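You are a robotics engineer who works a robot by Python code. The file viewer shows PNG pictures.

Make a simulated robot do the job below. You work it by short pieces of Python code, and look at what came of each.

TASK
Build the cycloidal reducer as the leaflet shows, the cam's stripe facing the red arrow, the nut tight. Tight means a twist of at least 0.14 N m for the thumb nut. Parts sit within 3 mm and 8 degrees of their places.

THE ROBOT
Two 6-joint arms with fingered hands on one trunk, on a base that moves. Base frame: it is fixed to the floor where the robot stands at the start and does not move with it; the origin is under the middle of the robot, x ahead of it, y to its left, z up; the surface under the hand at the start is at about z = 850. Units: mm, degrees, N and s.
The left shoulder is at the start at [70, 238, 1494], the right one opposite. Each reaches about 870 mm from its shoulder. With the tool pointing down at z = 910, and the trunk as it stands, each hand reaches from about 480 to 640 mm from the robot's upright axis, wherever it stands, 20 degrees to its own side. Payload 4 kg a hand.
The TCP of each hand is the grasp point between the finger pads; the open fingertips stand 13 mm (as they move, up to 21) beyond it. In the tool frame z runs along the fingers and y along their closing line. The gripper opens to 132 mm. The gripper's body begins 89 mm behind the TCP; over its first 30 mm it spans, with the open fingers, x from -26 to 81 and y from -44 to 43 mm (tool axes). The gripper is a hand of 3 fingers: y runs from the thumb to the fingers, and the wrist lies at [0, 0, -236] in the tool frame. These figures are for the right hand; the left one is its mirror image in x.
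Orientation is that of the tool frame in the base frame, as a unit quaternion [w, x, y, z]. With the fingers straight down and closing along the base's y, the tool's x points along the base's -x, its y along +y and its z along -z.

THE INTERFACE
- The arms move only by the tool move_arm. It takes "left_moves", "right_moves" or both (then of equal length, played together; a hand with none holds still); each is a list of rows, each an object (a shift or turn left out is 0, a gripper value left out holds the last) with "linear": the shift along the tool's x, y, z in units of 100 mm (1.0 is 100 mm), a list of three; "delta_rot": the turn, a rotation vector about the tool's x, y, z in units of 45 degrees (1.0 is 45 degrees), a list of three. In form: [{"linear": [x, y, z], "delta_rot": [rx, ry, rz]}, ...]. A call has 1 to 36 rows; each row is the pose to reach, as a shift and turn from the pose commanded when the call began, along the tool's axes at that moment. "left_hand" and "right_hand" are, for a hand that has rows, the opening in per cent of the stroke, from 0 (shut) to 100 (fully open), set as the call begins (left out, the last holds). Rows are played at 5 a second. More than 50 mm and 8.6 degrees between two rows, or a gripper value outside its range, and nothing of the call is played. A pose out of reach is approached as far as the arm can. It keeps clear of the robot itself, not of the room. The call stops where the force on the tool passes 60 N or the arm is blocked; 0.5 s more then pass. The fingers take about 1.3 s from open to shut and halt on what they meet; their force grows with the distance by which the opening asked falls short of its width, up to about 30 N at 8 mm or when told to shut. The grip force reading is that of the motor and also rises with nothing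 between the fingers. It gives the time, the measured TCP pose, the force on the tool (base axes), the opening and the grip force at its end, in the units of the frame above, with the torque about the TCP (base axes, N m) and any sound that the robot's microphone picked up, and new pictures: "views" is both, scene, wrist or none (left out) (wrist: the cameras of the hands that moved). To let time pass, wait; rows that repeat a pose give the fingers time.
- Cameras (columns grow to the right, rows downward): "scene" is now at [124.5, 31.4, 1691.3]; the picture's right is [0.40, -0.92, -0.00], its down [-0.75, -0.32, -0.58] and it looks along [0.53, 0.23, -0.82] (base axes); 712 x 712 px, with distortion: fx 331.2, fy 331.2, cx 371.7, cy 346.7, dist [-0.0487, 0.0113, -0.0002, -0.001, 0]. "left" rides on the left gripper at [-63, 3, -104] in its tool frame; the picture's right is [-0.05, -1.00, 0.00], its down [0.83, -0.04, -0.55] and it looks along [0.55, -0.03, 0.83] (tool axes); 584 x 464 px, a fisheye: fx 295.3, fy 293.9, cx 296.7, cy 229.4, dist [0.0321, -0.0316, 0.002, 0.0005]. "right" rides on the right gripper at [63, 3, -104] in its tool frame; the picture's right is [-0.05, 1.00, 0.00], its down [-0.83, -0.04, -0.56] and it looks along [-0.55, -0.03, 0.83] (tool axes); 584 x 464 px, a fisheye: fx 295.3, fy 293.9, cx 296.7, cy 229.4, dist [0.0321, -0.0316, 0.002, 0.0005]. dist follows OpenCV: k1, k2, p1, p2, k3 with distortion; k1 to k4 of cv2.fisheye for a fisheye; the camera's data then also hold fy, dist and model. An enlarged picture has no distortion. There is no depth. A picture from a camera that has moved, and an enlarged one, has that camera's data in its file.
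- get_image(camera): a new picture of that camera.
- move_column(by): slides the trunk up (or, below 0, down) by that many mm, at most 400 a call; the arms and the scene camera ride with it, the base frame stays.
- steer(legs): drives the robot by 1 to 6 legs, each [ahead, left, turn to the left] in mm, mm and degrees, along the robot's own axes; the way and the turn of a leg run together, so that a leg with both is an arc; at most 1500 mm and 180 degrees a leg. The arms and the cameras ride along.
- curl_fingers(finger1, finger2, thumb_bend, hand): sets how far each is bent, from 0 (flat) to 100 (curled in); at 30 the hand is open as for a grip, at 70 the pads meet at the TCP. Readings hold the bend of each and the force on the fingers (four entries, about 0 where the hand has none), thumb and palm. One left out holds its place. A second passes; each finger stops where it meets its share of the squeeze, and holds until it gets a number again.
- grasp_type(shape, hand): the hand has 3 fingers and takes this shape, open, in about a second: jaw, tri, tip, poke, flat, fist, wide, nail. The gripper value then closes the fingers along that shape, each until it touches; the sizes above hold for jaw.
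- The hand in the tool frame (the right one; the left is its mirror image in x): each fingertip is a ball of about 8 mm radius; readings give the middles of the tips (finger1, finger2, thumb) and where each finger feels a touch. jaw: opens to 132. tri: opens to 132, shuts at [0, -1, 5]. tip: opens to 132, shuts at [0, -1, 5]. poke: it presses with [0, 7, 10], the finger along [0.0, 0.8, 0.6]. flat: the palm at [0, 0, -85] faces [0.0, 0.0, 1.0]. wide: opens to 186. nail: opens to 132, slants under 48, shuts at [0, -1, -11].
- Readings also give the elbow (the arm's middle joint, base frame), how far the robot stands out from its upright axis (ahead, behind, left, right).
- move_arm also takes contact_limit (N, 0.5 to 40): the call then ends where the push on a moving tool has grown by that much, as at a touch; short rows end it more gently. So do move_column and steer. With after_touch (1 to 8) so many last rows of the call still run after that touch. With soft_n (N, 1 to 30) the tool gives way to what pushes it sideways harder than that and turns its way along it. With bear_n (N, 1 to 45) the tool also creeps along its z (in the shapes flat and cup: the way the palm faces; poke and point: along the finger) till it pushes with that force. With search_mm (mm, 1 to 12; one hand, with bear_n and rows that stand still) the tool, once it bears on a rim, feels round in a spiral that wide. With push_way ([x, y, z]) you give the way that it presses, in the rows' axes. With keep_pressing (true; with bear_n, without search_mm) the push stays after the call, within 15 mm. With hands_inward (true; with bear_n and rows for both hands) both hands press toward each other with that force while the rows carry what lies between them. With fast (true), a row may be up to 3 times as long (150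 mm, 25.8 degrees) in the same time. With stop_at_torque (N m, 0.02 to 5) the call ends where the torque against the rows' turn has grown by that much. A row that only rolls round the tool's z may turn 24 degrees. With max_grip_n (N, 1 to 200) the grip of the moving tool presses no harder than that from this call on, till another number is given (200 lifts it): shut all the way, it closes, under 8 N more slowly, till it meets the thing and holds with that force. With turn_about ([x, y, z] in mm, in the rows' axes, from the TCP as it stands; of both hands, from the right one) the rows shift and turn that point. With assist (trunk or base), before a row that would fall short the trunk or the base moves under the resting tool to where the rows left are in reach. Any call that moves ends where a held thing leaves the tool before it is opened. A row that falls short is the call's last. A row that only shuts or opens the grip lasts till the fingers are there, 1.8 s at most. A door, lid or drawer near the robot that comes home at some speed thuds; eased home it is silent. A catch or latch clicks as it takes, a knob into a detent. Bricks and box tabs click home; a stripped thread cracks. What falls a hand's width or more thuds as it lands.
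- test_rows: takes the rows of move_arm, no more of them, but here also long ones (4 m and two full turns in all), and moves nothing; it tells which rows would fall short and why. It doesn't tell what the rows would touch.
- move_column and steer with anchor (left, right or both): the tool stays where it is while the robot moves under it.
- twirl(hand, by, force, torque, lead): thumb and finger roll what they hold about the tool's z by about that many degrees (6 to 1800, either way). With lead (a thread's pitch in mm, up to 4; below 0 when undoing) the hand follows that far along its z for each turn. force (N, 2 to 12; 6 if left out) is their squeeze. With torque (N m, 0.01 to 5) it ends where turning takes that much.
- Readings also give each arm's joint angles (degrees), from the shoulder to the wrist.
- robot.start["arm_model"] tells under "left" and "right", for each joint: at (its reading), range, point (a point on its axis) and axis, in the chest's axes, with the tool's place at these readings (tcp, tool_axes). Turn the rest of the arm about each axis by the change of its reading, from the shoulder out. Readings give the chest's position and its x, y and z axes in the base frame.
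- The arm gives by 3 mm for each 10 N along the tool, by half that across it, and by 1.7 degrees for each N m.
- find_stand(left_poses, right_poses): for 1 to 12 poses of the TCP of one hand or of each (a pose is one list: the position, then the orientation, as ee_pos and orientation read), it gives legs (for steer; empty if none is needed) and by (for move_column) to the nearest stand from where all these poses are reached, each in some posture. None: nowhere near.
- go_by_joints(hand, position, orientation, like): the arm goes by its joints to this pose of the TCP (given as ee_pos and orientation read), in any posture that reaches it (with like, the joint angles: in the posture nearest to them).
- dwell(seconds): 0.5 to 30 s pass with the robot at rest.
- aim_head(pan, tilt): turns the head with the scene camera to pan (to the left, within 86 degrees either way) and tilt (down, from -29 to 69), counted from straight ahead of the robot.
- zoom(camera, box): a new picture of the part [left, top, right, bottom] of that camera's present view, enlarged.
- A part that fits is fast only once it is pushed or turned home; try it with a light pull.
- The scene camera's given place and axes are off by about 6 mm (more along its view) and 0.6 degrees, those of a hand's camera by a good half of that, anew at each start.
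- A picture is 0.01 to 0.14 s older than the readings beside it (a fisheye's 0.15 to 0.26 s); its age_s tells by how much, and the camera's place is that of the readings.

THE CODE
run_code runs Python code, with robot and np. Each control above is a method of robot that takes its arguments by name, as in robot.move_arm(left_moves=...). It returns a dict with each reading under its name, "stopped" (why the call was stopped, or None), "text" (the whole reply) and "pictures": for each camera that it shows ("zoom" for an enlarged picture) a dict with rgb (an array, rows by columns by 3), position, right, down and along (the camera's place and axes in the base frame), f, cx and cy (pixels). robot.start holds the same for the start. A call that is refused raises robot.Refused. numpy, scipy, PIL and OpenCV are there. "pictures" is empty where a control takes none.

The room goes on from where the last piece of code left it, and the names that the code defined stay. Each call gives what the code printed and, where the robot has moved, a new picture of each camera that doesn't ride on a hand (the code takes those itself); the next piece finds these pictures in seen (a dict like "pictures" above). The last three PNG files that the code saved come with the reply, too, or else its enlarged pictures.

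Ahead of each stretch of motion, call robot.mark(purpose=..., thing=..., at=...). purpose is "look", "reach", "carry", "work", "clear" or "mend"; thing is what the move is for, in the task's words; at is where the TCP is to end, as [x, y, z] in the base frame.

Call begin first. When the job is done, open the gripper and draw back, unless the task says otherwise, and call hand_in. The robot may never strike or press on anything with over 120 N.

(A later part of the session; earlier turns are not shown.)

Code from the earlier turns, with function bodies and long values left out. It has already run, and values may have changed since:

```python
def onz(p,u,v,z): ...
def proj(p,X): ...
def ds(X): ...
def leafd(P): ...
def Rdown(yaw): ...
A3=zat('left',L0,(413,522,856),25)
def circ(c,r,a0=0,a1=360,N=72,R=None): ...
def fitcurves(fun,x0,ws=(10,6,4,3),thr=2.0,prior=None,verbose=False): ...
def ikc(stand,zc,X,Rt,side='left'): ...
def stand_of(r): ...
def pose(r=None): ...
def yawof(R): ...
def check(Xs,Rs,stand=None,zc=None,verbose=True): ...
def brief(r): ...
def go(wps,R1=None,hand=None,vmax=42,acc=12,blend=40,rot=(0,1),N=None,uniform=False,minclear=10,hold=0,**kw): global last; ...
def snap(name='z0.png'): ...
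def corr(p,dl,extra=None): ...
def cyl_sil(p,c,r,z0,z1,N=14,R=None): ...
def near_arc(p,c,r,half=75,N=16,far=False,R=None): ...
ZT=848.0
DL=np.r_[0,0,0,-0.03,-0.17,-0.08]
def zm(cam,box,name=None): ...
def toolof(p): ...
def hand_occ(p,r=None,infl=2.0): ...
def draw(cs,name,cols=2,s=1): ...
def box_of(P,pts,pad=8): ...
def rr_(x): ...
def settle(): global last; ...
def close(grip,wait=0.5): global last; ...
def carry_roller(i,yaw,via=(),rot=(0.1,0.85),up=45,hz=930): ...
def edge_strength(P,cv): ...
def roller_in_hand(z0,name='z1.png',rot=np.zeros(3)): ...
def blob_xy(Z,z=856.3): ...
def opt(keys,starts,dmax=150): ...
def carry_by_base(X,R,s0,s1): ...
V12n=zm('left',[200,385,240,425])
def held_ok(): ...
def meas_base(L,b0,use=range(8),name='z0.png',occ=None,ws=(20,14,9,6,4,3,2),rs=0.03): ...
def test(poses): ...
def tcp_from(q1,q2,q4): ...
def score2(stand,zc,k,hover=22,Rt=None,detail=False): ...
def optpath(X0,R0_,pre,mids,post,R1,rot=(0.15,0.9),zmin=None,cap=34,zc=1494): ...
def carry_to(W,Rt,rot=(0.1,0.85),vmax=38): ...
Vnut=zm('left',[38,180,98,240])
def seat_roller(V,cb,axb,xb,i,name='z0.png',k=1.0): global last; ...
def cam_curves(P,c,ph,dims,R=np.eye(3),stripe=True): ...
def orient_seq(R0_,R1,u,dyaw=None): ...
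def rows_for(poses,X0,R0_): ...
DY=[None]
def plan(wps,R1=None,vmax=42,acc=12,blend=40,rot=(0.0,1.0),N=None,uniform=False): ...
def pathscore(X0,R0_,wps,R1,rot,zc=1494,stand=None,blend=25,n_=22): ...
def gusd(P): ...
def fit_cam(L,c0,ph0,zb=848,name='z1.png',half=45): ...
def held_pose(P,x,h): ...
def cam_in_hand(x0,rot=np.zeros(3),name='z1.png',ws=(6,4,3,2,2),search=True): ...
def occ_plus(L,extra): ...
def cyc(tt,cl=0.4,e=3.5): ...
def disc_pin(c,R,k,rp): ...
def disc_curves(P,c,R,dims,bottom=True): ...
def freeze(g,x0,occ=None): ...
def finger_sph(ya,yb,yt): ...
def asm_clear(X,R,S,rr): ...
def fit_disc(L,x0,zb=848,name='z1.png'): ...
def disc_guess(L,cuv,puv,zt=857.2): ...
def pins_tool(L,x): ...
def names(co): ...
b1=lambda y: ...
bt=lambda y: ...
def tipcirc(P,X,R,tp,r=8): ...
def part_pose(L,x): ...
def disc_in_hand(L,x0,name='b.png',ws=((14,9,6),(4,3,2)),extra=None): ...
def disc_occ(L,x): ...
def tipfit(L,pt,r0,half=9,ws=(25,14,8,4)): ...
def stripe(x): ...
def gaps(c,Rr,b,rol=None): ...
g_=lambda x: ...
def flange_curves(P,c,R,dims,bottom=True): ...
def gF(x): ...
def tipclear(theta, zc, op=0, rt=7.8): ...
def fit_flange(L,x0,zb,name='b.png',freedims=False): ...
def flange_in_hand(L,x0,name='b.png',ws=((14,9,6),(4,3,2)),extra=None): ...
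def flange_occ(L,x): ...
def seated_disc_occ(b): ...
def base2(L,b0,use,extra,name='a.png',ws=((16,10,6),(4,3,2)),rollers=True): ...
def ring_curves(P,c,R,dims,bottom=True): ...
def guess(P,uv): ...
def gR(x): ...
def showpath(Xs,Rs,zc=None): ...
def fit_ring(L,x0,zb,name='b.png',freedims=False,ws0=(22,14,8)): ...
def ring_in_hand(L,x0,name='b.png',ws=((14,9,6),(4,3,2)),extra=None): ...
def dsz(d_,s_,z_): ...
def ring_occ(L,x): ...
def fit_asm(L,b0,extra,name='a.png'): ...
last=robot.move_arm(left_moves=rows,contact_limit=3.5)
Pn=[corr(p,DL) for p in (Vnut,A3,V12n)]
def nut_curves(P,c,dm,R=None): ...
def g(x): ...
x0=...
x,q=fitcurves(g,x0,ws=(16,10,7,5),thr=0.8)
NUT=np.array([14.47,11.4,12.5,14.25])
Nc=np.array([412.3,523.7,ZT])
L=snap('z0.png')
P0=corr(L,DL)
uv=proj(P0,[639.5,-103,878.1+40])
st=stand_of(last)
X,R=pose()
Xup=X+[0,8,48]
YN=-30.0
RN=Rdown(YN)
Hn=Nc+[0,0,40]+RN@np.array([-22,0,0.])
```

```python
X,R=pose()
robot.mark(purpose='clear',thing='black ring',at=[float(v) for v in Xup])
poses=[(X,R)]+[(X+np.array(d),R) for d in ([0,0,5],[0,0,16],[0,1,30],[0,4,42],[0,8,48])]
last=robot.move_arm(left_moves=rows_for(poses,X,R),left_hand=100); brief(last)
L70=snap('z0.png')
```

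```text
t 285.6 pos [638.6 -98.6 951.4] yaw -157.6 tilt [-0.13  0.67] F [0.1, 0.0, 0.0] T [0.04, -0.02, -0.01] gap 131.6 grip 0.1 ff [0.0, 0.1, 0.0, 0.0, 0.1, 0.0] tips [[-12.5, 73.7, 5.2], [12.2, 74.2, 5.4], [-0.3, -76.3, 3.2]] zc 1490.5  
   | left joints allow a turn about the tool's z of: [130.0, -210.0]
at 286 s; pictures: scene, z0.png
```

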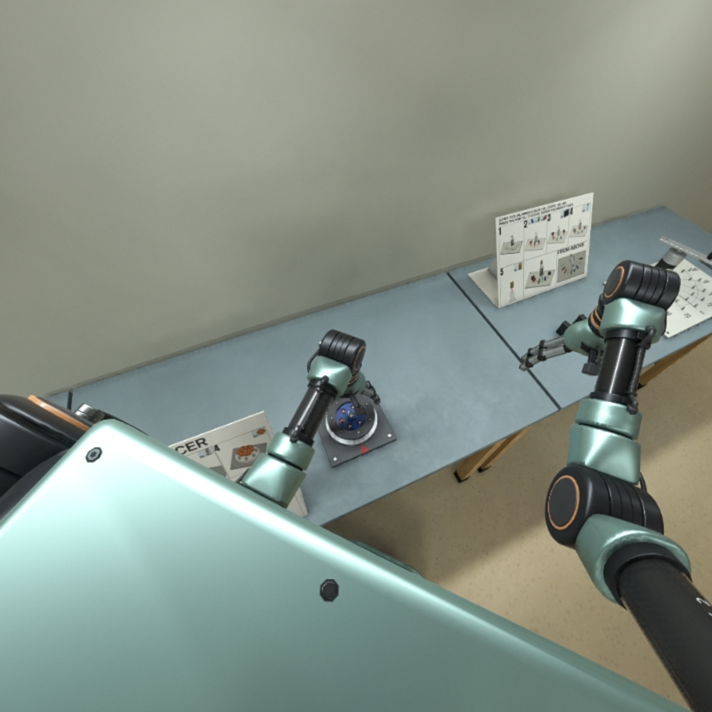

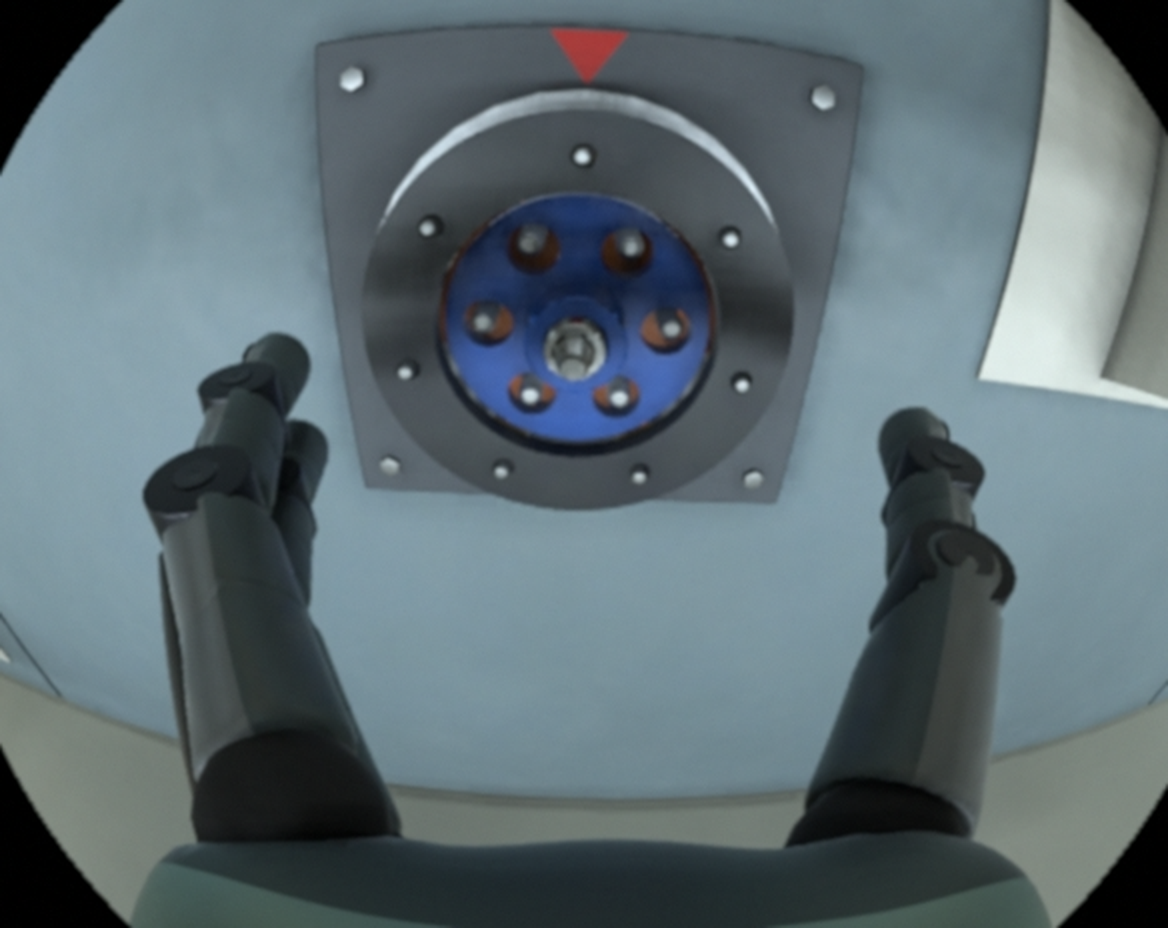

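```python
def detail(Xs,Rs,half=40):
    for X_,R_ in zip(Xs,Rs):
        r=ikc(stand_of(last),last['chest position'][2],X_,R_)
        cam=X_+R_@np.array([-63,3,-104.]); fp=[X_+R_@np.array([0,sg*(half+e),z]) for sg in (1,-1) for e,z in ((0,5),(12,-20),(18,-45))]
        print(np.round(X_),np.round(ds(X_)[:2]),'yaw',round(yawof(R_)),np.round(r[0]),'arm',round(r[1]),r[2],'cam',round(min(leafd(cam)[0],gusd(cam))),'fing',round(min(min(leafd(p)[0],gusd(p)) for p in fp)))
wN=[[650,10,962],[655,260,945],[580,447,905],Hn]
rows,Xs,Rs=plan(wN,RN,vmax=45,acc=12,blend=70,rot=(0.05,0.8)); print(check(Xs,Rs)); detail(Xs,Rs)
r=robot.test_rows(left_moves=rows); print(r['text'][:600])
```

```text
rows 25 clear 31 (12, array([649.,  13., 959.])) joint margin 3.7 q end [-62.  61.   0.  58. 124. -29.  15.] min elbow 58 max dq 9.6
(np.float64(31.46328845222061), np.float64(3.6614684460173237))
[639. -92. 952.] [ 556. -329.] yaw -158 [  2.  -3.   0.  96.  -4. -99. -43.] arm 74 12 cam 168 fing 133
[641. -77. 953.] [ 563. -315.] yaw -158 [  1.  -0.   0.  98.  -1. -99. -43.] arm 63 12 cam 155 fing 126
[643. -53. 956.] [ 575. -294.] yaw -155 [ -0.   4.   0.  99.   3. -99. -40.] arm 47 12 cam 136 fing 116
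[646. -21. 958.] [ 590. -265.] yaw -148 [ -2.  10.   0. 101.  10. -99. -31.] arm 36 12 cam 118 fing 106
[649.  13. 959.] [ 605. -235.] yaw -140 [ -5.  17.   0. 102.  17. -98. -21.] arm 31 12 cam 101 fing 104
[650.  46. 959.] [ 619. -205.] yaw -132 [ -7.  24.   0. 103.  24. -95. -12.] arm 33 13 cam 89 fing 100
[651.  80. 957.] [ 633. -174.] yaw -124 [-10.  31.   0. 102.  31. -91.  -2.] arm 40 13 cam 85 fing 89
[652. 113. 955.] [ 646. -144.] yaw -116 [-14.  38.   0. 102.  37. -86.   6.] arm 53 13 cam 91 fing 84
[653. 147. 953.] [ 659. -113.] yaw -108 [-17.  45.   0. 100.  43. -80.  14.] arm 71 13 cam 106 fing 89
[653. 180. 950.] [673. -82.] yaw -100 [-21.  51.   0.  98.  49. -75.  21.] arm 90 13 cam 126 fing 101
[653. 213. 948.] [685. -51.] yaw -92 [-25.  57.   0.  95.  55. -68.  27.] arm 110 13 cam 145 fing 117
[650. 247. 944.] [695. -19.] yaw -84 [-29.  61.   0.  92.  61. -62.  33.] arm 122 9 cam 163 fing 135
[644. 279. 940.] [702.  13.] yaw -76 [-34.  66.   0.  89.  66. -56.  37.] arm 129 9 cam 179 fing 154
[634. 311. 934.] [705.  46.] yaw -68 [-39.  69.   0.  85.  72. -50.  41.] arm 131 9 cam 192 fing 167
[622. 341. 928.] [705.  79.] yaw -60 [-43.  70.   0.  82.  78. -45.  43.] arm 130 9 cam 203 fing 152
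[610. 372. 921.] [706. 112.] yaw -52 [-45.  71.   0.  77.  84. -42.  44.] arm 128 9 cam 213 fing 136
[597. 402. 915.] [705. 145.] yaw -45 [-47.  70.   0.  72.  90. -40.  44.] arm 123 9 cam 222 fing 124
[578. 429. 909.] [698. 177.] yaw -37 [-48.  69.   0.  68.  95. -38.  44.] arm 114 9 cam 213 fing 112
[555. 452. 903.] [685. 207.] yaw -30 [-51.  68.   0.  65. 101. -36.  44.] arm 102 9 cam 200 fing 99
[527. 470. 899.] [666. 234.] yaw -30 [-55.  67.   0.  63. 107. -34.  37.] arm 87 9 cam 181 fing 86
[496. 484. 895.] [643. 259.] yaw -30 [-58.  66.   0.  63. 113. -31.  31.] arm 68 8 cam 162 fing 78
[468. 497. 892.] [622. 281.] yaw -30 [-61.  64.   0.  61. 118. -30.  24.] arm 51 8 cam 149 fing 83
[448. 506. 890.] [606. 297.] yaw -30 [-62.  62.   0.  60. 121. -29.  19.] arm 43 8 cam 143 fing 93
[435. 511. 888.] [597. 307.] yaw -30 [-62.  61.   0.  59. 123. -29.  16.] arm 40 8 cam 141 fing 101
[431. 513. 888.] [594. 310.] yaw -30 [-62.  61.   0.  58. 124. -29.  15.] arm 39 8 cam 141 fing 104
every row is in reach
left fingertips at the last pose, as now bent (base frame): [[478.0, 571.0, 881.0], [457.0, 583.0, 881.0], [393.0, 447.0, 882.0]]
at 286 s; pictures: scene
```

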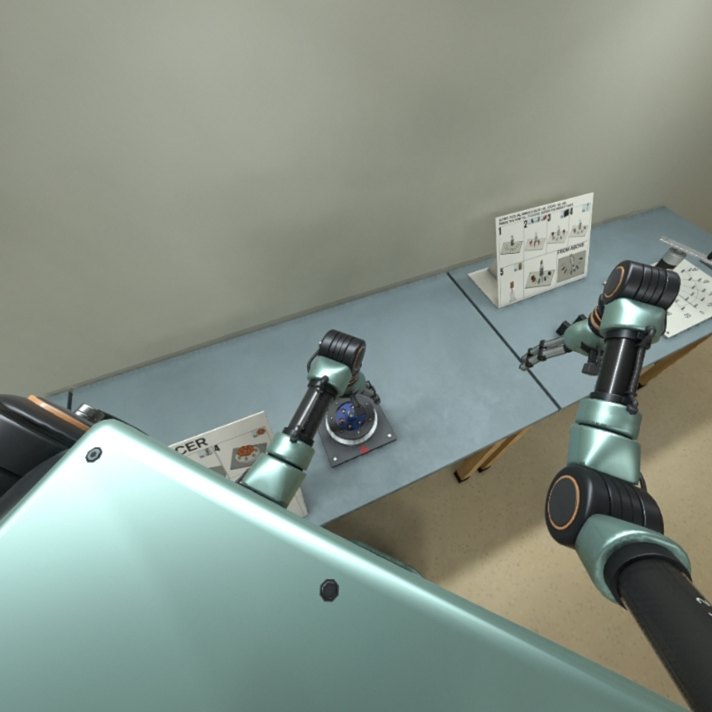

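```python
wN=[[664,15,978],[660,260,950],[580,447,907],Hn]
robot.mark(purpose='reach',thing='thumb nut',at=[float(v) for v in Hn])
go(wN,RN,hand=32,vmax=45,acc=12,blend=70,rot=(0.05,0.8),minclear=30,max_grip_n=15)
settle(); L71=snap('z0.png'); P0=corr(L71,DL)
bx=box_of(P0,circ(Nc+[0,0,7],20),2); cx_,cy_=(bx[0]+bx[2])/2,(bx[1]+bx[3])/2
Z=zm('left',[cx_-55,cy_-55,cx_+55,cy_+55]); P=corr(Z,DL)
g=lambda x:nut_curves(P,[x[0],x[1],x[2]],NUT)
x,q=fitcurves(g,np.r_[Nc],ws=(25,16,10,6),thr=0.8); print(x,q); draw(g(x),'a.png',1)
g2=lambda x:nut_curves(P,[x[0],x[1],ZT+0.4],x[2:6])
x2,q=fitcurves(g2,np.r_[x[:2],NUT],ws=(10,6,5),thr=0.8); print(x2,q,ZT); print(toolof(L71)[0])
```

```text
rows 25 clear 33 (13, array([659.,  11., 972.])) joint margin 3.7 q end [-62.  61.   0.  58. 124. -29.  15.] min elbow 58 max dq 9.6
t 291.7 pos [431.  512.3 885.6] yaw -29.9 tilt [ 0.16 -0.28] F [0.4, -0.1, -0.4] T [-0.01, 0.0, 0.0] gap 41.4 grip 0.0 ff [0.0, 0.1, 0.0, 0.0, 0.0, 0.1] tips [[-11.7, 28.9, 5.3], [11.6, 28.8, 5.9], [0.5, -29.6, 4.5]] zc 1490.7  
   | left joints allow a turn about the tool's z of: [180.0, -160.0]
[409.99 525.12 848.46] (1.66, 128)
[410.86 524.79  13.68  10.75  12.27  15.77] (1.1, 128) 848.0
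[430.58 511.89 886.47]
at 292 s; pictures: scene, z0.png, a.png
```

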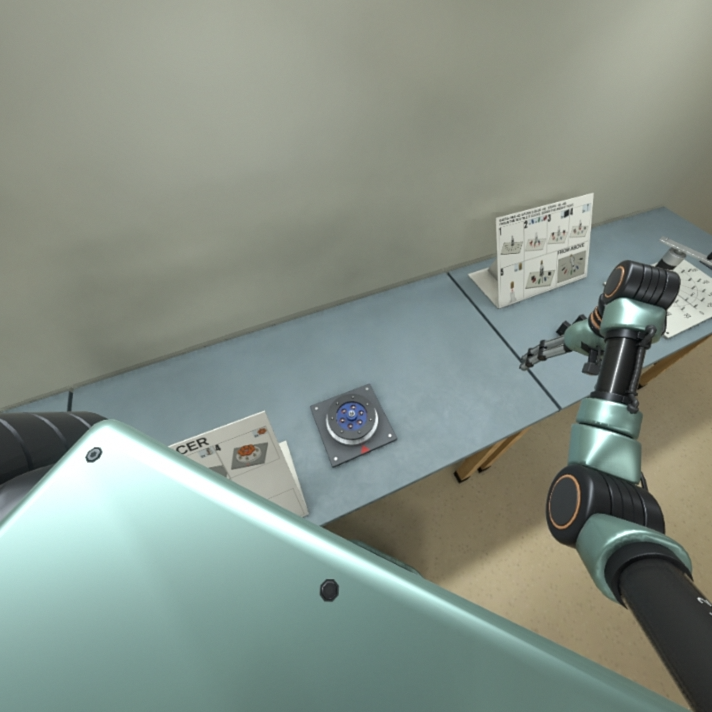

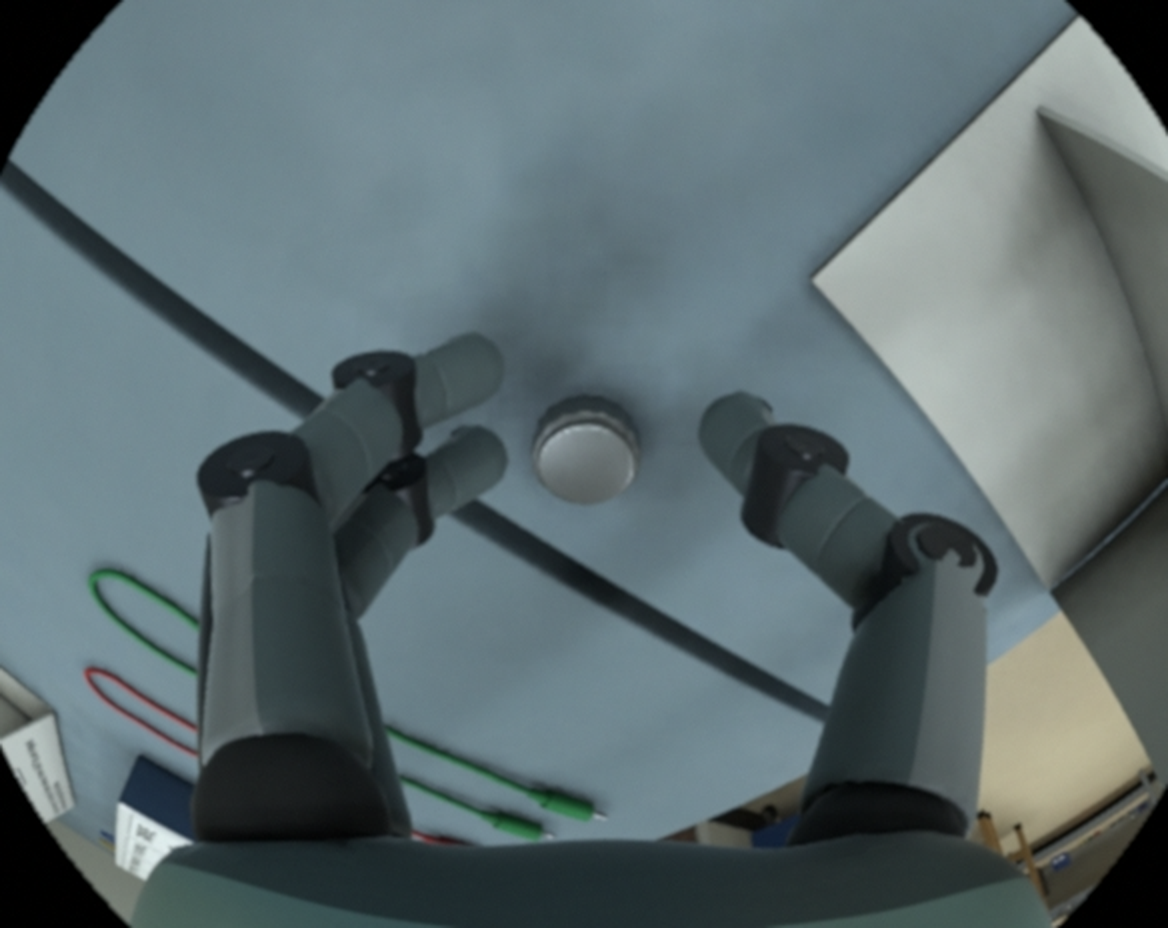

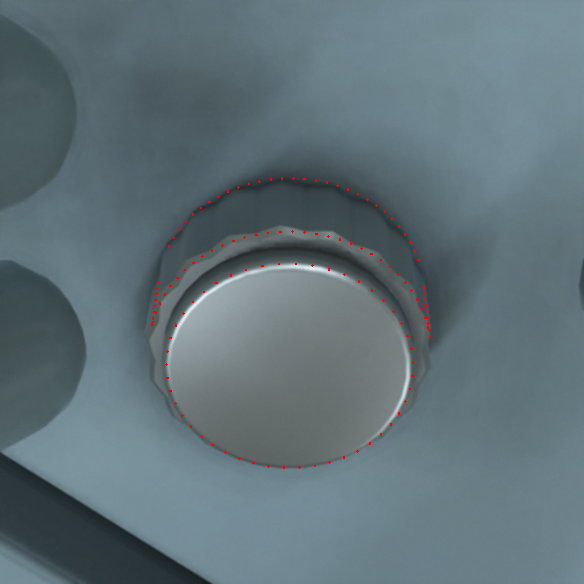

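```python
Xc,Rc=toolof(L71)
Nm=np.array([410.3,525.0,848.4]); Rt=Rdown(yawof(Rc))
T=Nm-Rt@np.array([1.3,0.7,0.]); print(T, np.round(Rc[:,2],4))
ex=Rt[:,0]
poses=[(T+ex*a+[0,0,z],Rt) for a,z in ((-17,35),(-12,31.5),(-7.5,28),(-3.5,25),(-1,22.5),(0,20.5),(0,19.2),(0,18.2),(0,17.4),(0,16.6),(0,15.8),(0,15.0),(0,14.4))]
print(Rc.T@(Xc-T)); print(check([p[0] for p in poses],[p[1] for p in poses]))
robot.mark(purpose='reach',thing='thumb nut',at=[float(v) for v in T+[0,0,17]])
last=robot.move_arm(left_moves=rows_for(poses,Xc,Rc),contact_limit=1.5); brief(last)
L72=snap('z0.png'); print(toolof(L72)[0])
```

```text
[411.08 523.75 848.4 ] [ 0. -0. -1.]
[-23.02  -0.6  -37.95]
  rows 13 clear 28 (8, array([411., 524., 863.])) joint margin 5.3 q end [-53.  54.   0.  48. 119. -34.   9.] min elbow 48 max dq 1.6
(np.float64(28.393017543045488), np.float64(5.315789434111174))
t 295.2 pos [411.1 523.9 865.5] yaw -29.9 tilt [-0.14 -0.08] F [-0.4, -0.1, 0.8] T [0.03, 0.02, 0.03] gap 41.4 grip 0.1 ff [0.3, 0.5, 0.1, 0.1, 0.0, 0.0] tips [[-11.7, 28.9, 5.3], [11.8, 29.4, 5.4], [0.5, -29.6, 4.5]] zc 1490.7 STOP stopped in row 12 (left hand): the force on the tool changed by as much as was asked; the commanded pose now lies on the row's line, as far along as the tool got
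   | left_touch: [[-13.8, 29.5, 15.0], [9.8, 29.1, 14.9], -]
   | left joints allow a turn about the tool's z of: [180.0, -160.0]
   | stopped in row 12 (left hand): the force on the tool changed by as much as was asked; the commanded pose now lies on the row's line, as far along as the tool got
[411.62 525.   864.28]
at 295 s; pictures: scene, z0.png
```

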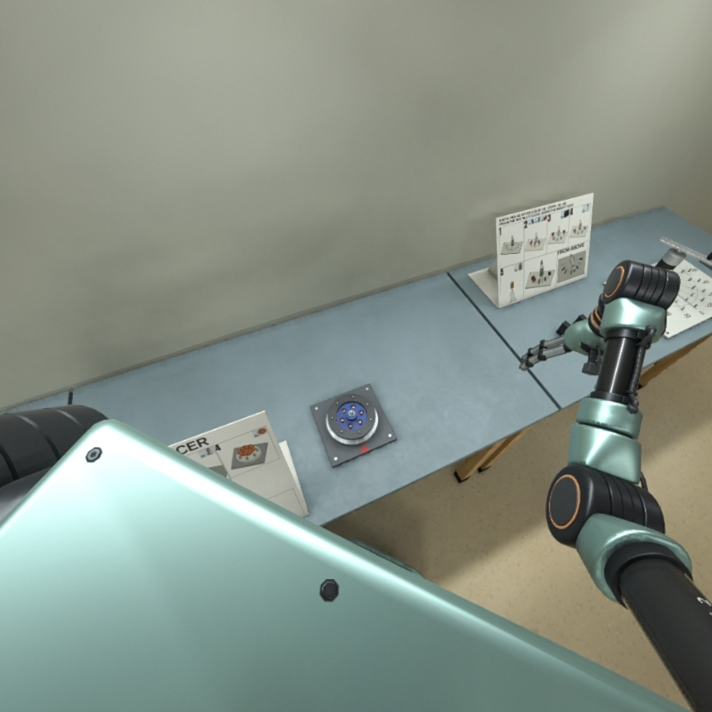

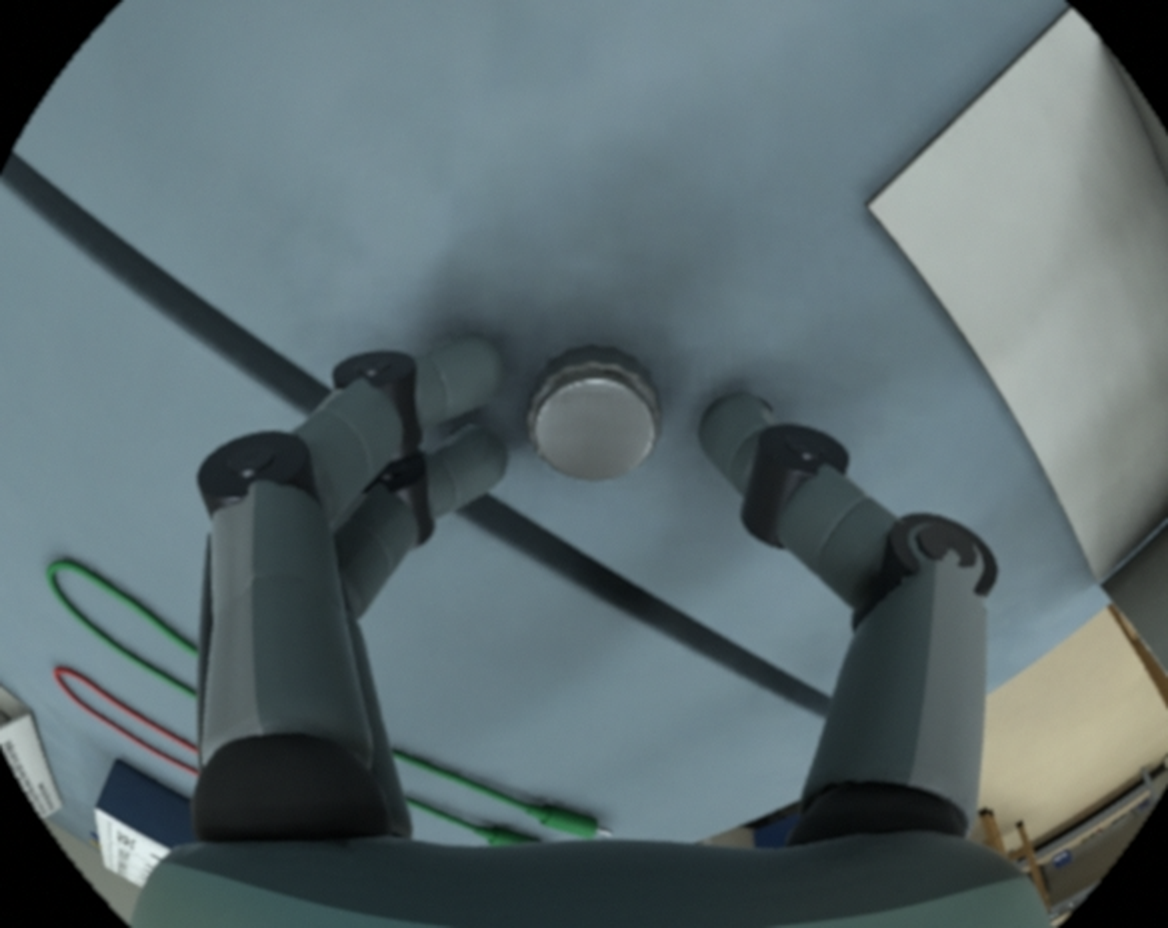

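```python
def nut_fit(L,x0,name='a.png',tilt=False,dm=None,ws=((20,12,8),(6,4))):
    dm=NUT if dm is None else dm
    P0=corr(L,DL); c,R=part_pose(L,np.r_[x0[:3],0,x0[3:5]])
    bx=box_of(P0,circ(c+[0,0,7],20),2); cx_,cy_=(bx[0]+bx[2])/2,(bx[1]+bx[3])/2
    Z=zm('left',[cx_-50,cy_-50,cx_+50,cy_+50]); P=corr(Z,DL)
    def g(x):
        c,R=part_pose(Z,np.r_[x[:3],0,x[3:5]]) if False else part_pose(L,np.r_[x[:3],0,x[3:5]])
        return nut_curves(P,c,dm,R)
    x=np.array(x0,float); occ=hand_occ(L,infl=0.8)
    for w_ in ws:
        f=freeze(g,x,occ); x,q=fitcurves(f,x,ws=w_,thr=0.8,prior=(lambda x:[x[3]*(0.3 if tilt else 100),x[4]*(0.3 if tilt else 100)]))
    if name: draw(f(x),name,1,2)
    return x,q,Z
L72=snap(None)
x,q,Zn72=nut_fit(L72,[1.3,0.7,17,0,0]); print(x,q,toolof(L72)[0],toolof(Zn72)[0])
```

```text
[ 1.07  0.66 16.54 -0.    0.  ] (1.41, 128) [411.62 525.   864.28] [411.62 525.   864.28]
at 295 s; pictures: a.png
```

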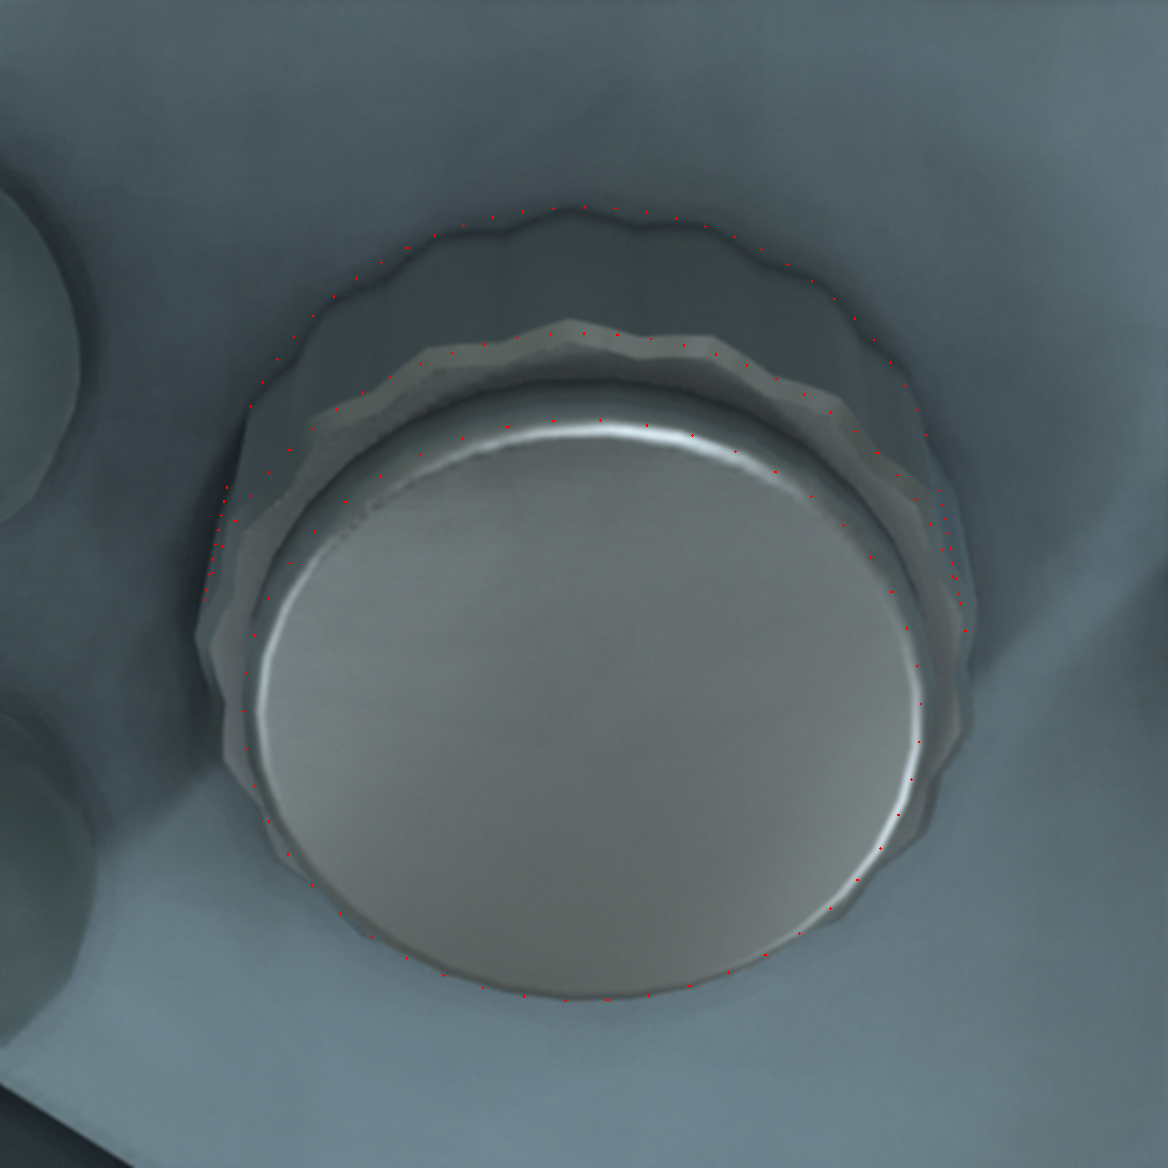

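```python
X,R=pose()
robot.mark(purpose='reach',thing='thumb nut',at=[float(v) for v in X-[0,0,1.3]])
row={'linear':[0,0,0.013],'delta_rot':[0,0,0]}
last=robot.move_arm(left_moves=[row]*5,left_hand=0,max_grip_n=10); brief(last)
L73=snap('z0.png')
x,q,Zn73=nut_fit(L73,[1.3,0.7,16,0,0],tilt=True); print(x,q)
```

```text
t 296.7 pos [411.  524.7 864. ] yaw -29.9 tilt [0. 0.] F [-0.2, 0.6, 0.9] T [-0.02, -0.04, -0.04] gap 24.2 grip 10.2 ff [3.9, 5.9, 0.0, 0.1, 9.2, 0.0] tips [[-11.9, 18.1, 5.5], [12.1, 19.6, 4.6], [0.4, -18.8, 4.2]] zc 1490.7  
   | left_mean force: [0.28, 0.65, 2.75]
   | left_touch: [[-6.9, 14.0, 4.5], [8.4, 15.2, 7.8], [-0.5, -14.2, 3.4]]
   | right_mean force: [-0.12, -0.15, -0.26]
   | left joints allow a turn about the tool's z of: [180.0, -160.0]
[ 2.68  0.08 17.27 -0.3   0.36] (1.17, 98)
at 297 s; pictures: scene, z0.png, a.png
```

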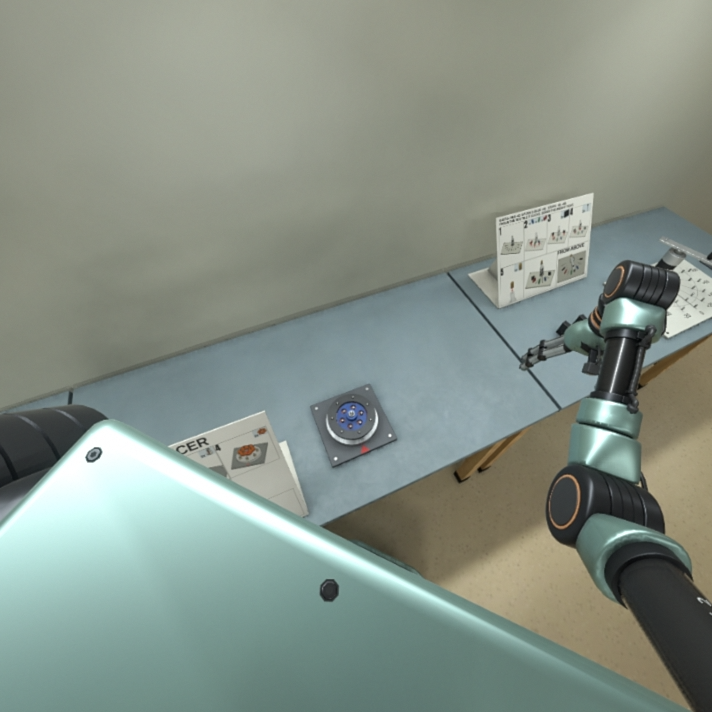

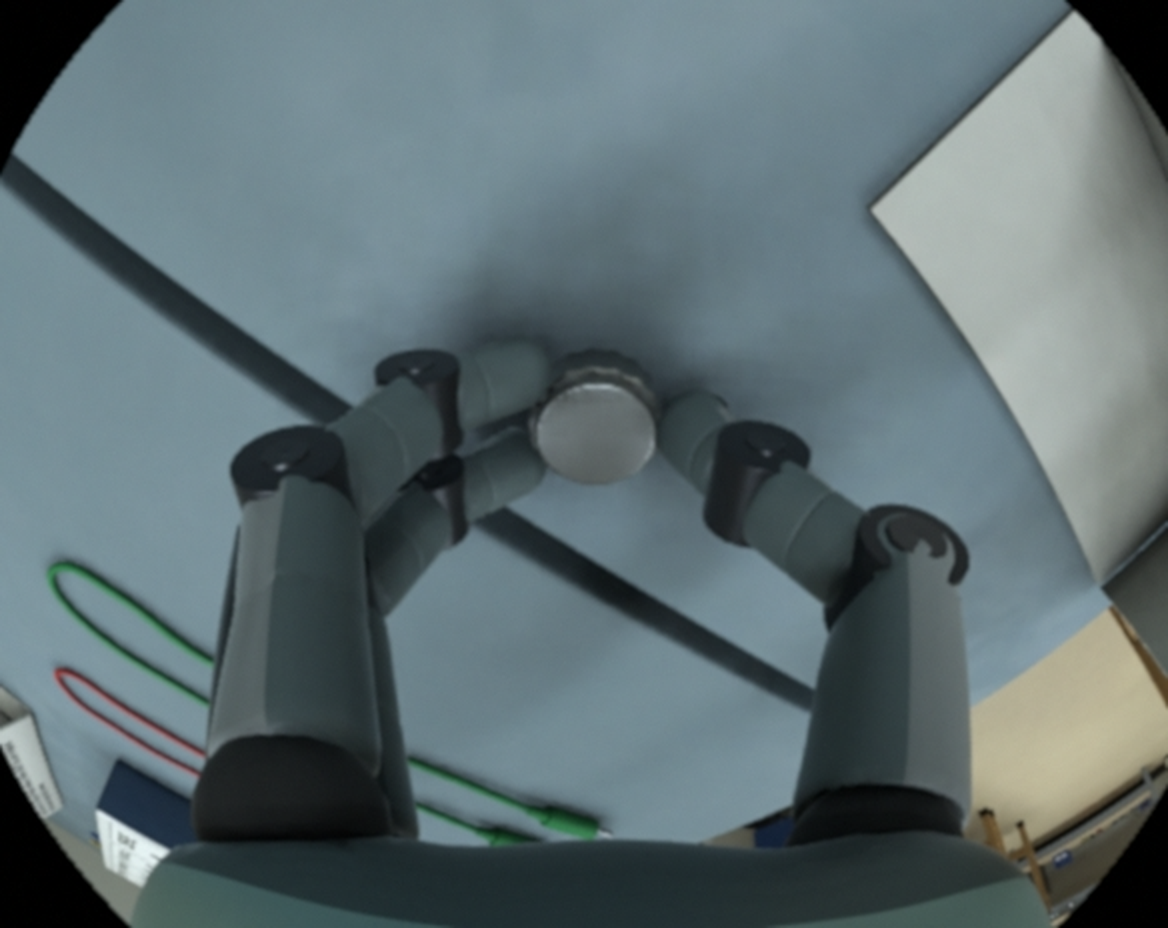

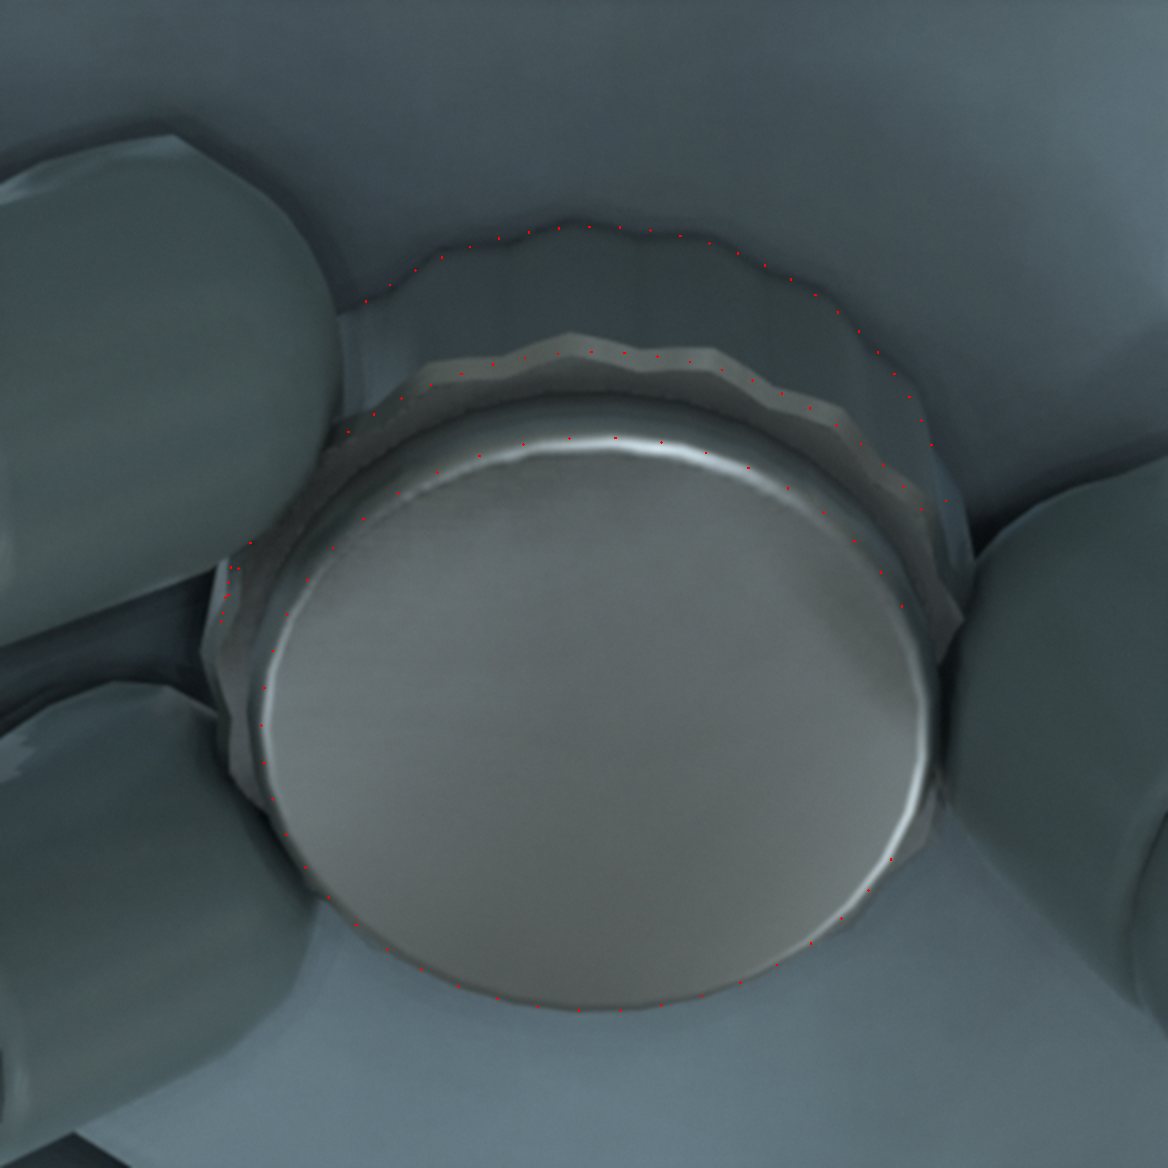

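```python
X,R=pose()
Xl=X+np.array([36,-18,22.])
robot.mark(purpose='carry',thing='thumb nut',at=[float(v) for v in Xl])
poses=[(X+np.array(d),R) for d in ([0,0,2],[0,0,7],[3,-1.5,13],[12,-6,18],[25,-12.5,21],[36,-18,22])]
print(check([p[0] for p in poses],[p[1] for p in poses]))
last=robot.move_arm(left_moves=rows_for(poses,X,R)); brief(last)
L74=snap('z0.png')
x,q,Zn74=nut_fit(L74,x,tilt=True); print(x,q); xn74=x
```

```text
rows 6 clear 31 (8, array([411., 525., 866.])) joint margin 5.6 q end [-60.  61.   0.  58. 120. -30.  19.] min elbow 49 max dq 3.5
(np.float64(30.510081599058907), np.float64(5.633641079494275))
t 298.5 pos [448.  506.8 885.9] yaw -29.9 tilt [-0.14 -0.08] F [0.1, -0.1, 0.4] T [-0.02, -0.02, 0.03] gap 23.1 grip 9.9 ff [3.9, 4.7, 0.1, 0.0, 8.2, 0.0] tips [[-11.9, 18.1, 5.5], [12.1, 19.6, 4.6], [0.4, -18.8, 4.2]] zc 1490.7  
   | left_touch: [[-7.4, 15.0, 5.2], [8.8, 13.8, 5.0], [-0.4, -13.4, 4.6]]
   | left joints allow a turn about the tool's z of: [190.0, -150.0]
[ 2.58  0.84 17.21 -0.43 -1.8 ] (1.02, 96)
at 298 s; pictures: scene, z0.png, a.png
```

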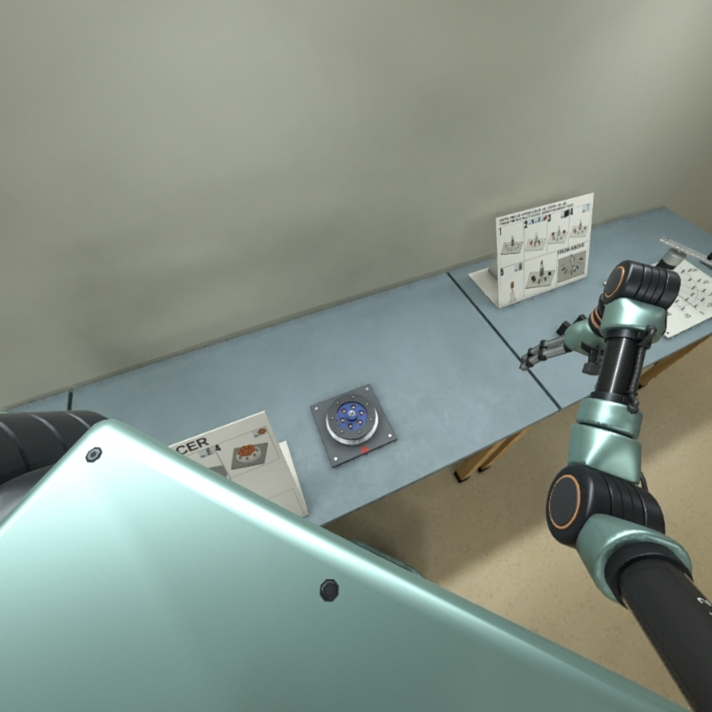

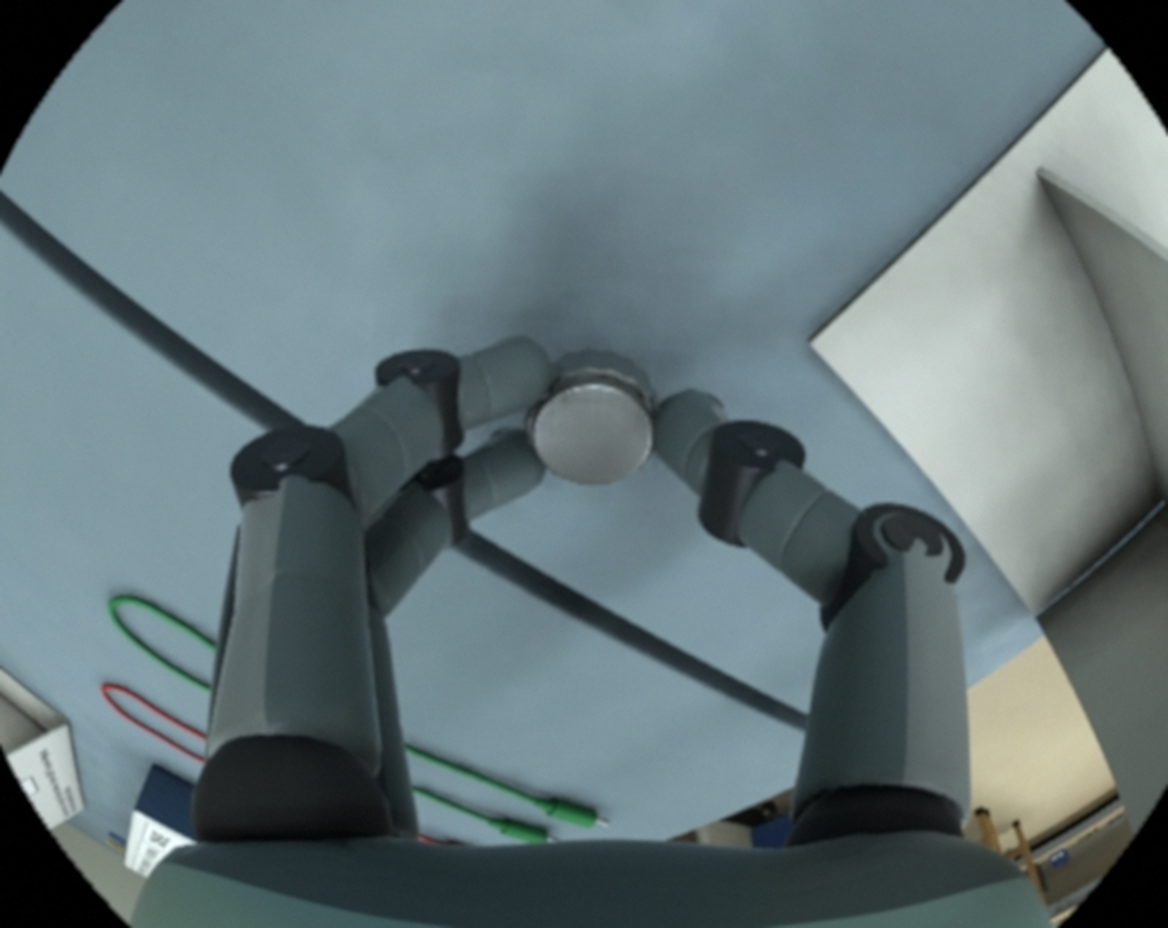

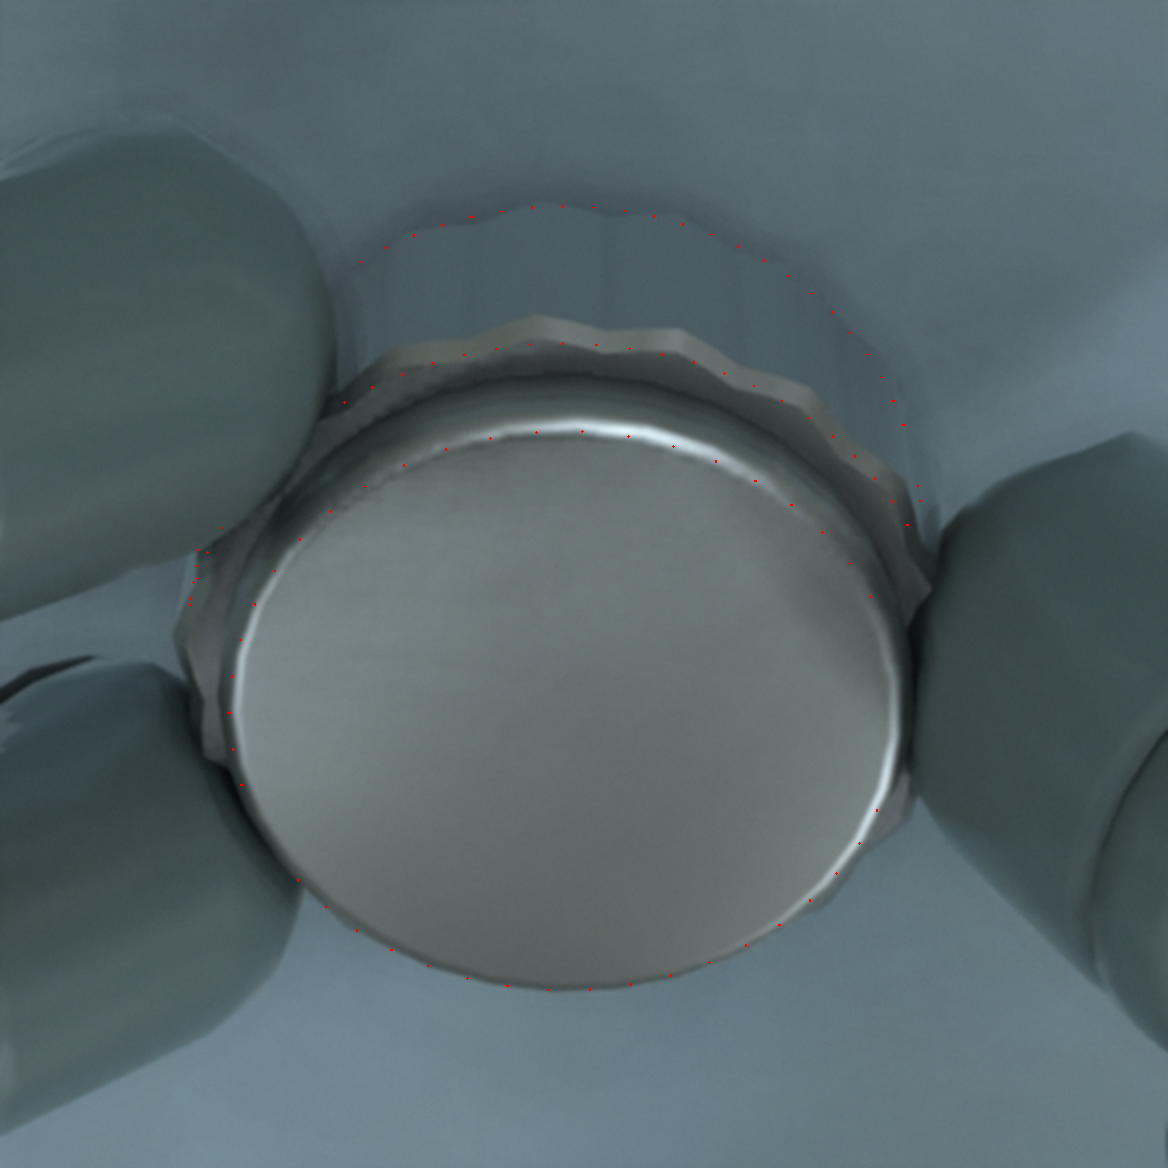

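```python
YS=50.0; RS=Rdown(YS)
AX=np.array([638.7,-105.3])          # true place of the shaft for the wrist's roll axis
off=np.array([0.8,1.95,0])           # nut's axis in the tool frame
Hs=np.r_[AX,878.1+45.85+17.2+9]-RS@off
wS=[[580,447,907],[660,260,950],[664,15,980],Hs+[3,22,10],Hs]
rows,Xs,Rs=plan(wS,RS,vmax=40,acc=8,blend=70,rot=(0.05,0.92)); print(check(Xs,Rs)); print(np.round(Xs[-7:],1))
r=robot.test_rows(left_moves=rows); print(r['text'][:300])
if r['text'].startswith('every row'):
    robot.mark(purpose='carry',thing='thumb nut',at=[float(v) for v in Hs])
    go(wS,RS,vmax=40,acc=8,blend=70,rot=(0.05,0.92),minclear=28)
    settle(); L75=snap('z0.png')
    x,q,Zn75=nut_fit(L75,xn74,tilt=True); print(x,q); xn75=x
```

```text
rows 23 clear 35 (13, array([662.,  27., 975.])) joint margin 4.6 q end [  3.  -5.   0.  95.  -5. -98. 165.] min elbow 59 max dq 14.4
(np.float64(34.95217646330522), np.float64(4.638165617952594))
[[ 661.7   27.3  975.4]
 [ 657.7  -11.9  973.5]
 [ 651.4  -46.4  967.6]
 [ 646.2  -72.8  961.6]
 [ 642.8  -91.6  956.3]
 [ 641.2 -102.4  951.8]
 [ 640.7 -105.9  950.2]]
every row is in reach
left fingertips at the last pose, as now bent (base frame): [[633.0, -85.0, 943.0], [617.0, -103.0, 943.0], [654.0, -119.0, 944.0]]
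  rows 23 clear 35 (13, array([662.,  27., 975.])) joint margin 4.6 q end [  3.  -5.   0.  95.  -5. -98. 165.] min elbow 59 max dq 14.4
t 303.5 pos [ 639.4 -108.1  949.4] yaw 50.2 tilt [0.31 0.15] F [0.0, -0.2, -0.4] T [0.0, 0.0, 0.02] gap 23.1 grip 10.4 ff [3.6, 5.2, 0.0, 0.1, 8.3, 0.1] tips [[-11.9, 18.1, 5.5], [12.1, 19.6, 4.6], [0.4, -18.8, 4.2]] zc 1491.3  
   | left_touch: [[-6.6, 15.2, 4.9], [8.3, 14.1, 4.9], [-1.0, -12.8, 4.0]]
   | left joints allow a turn about the tool's z of: [330.0, 0.0]
[ 2.48  0.74 16.95 -0.68  1.01] (1.67, 99)
at 304 s; pictures: scene, z0.png, a.png
```

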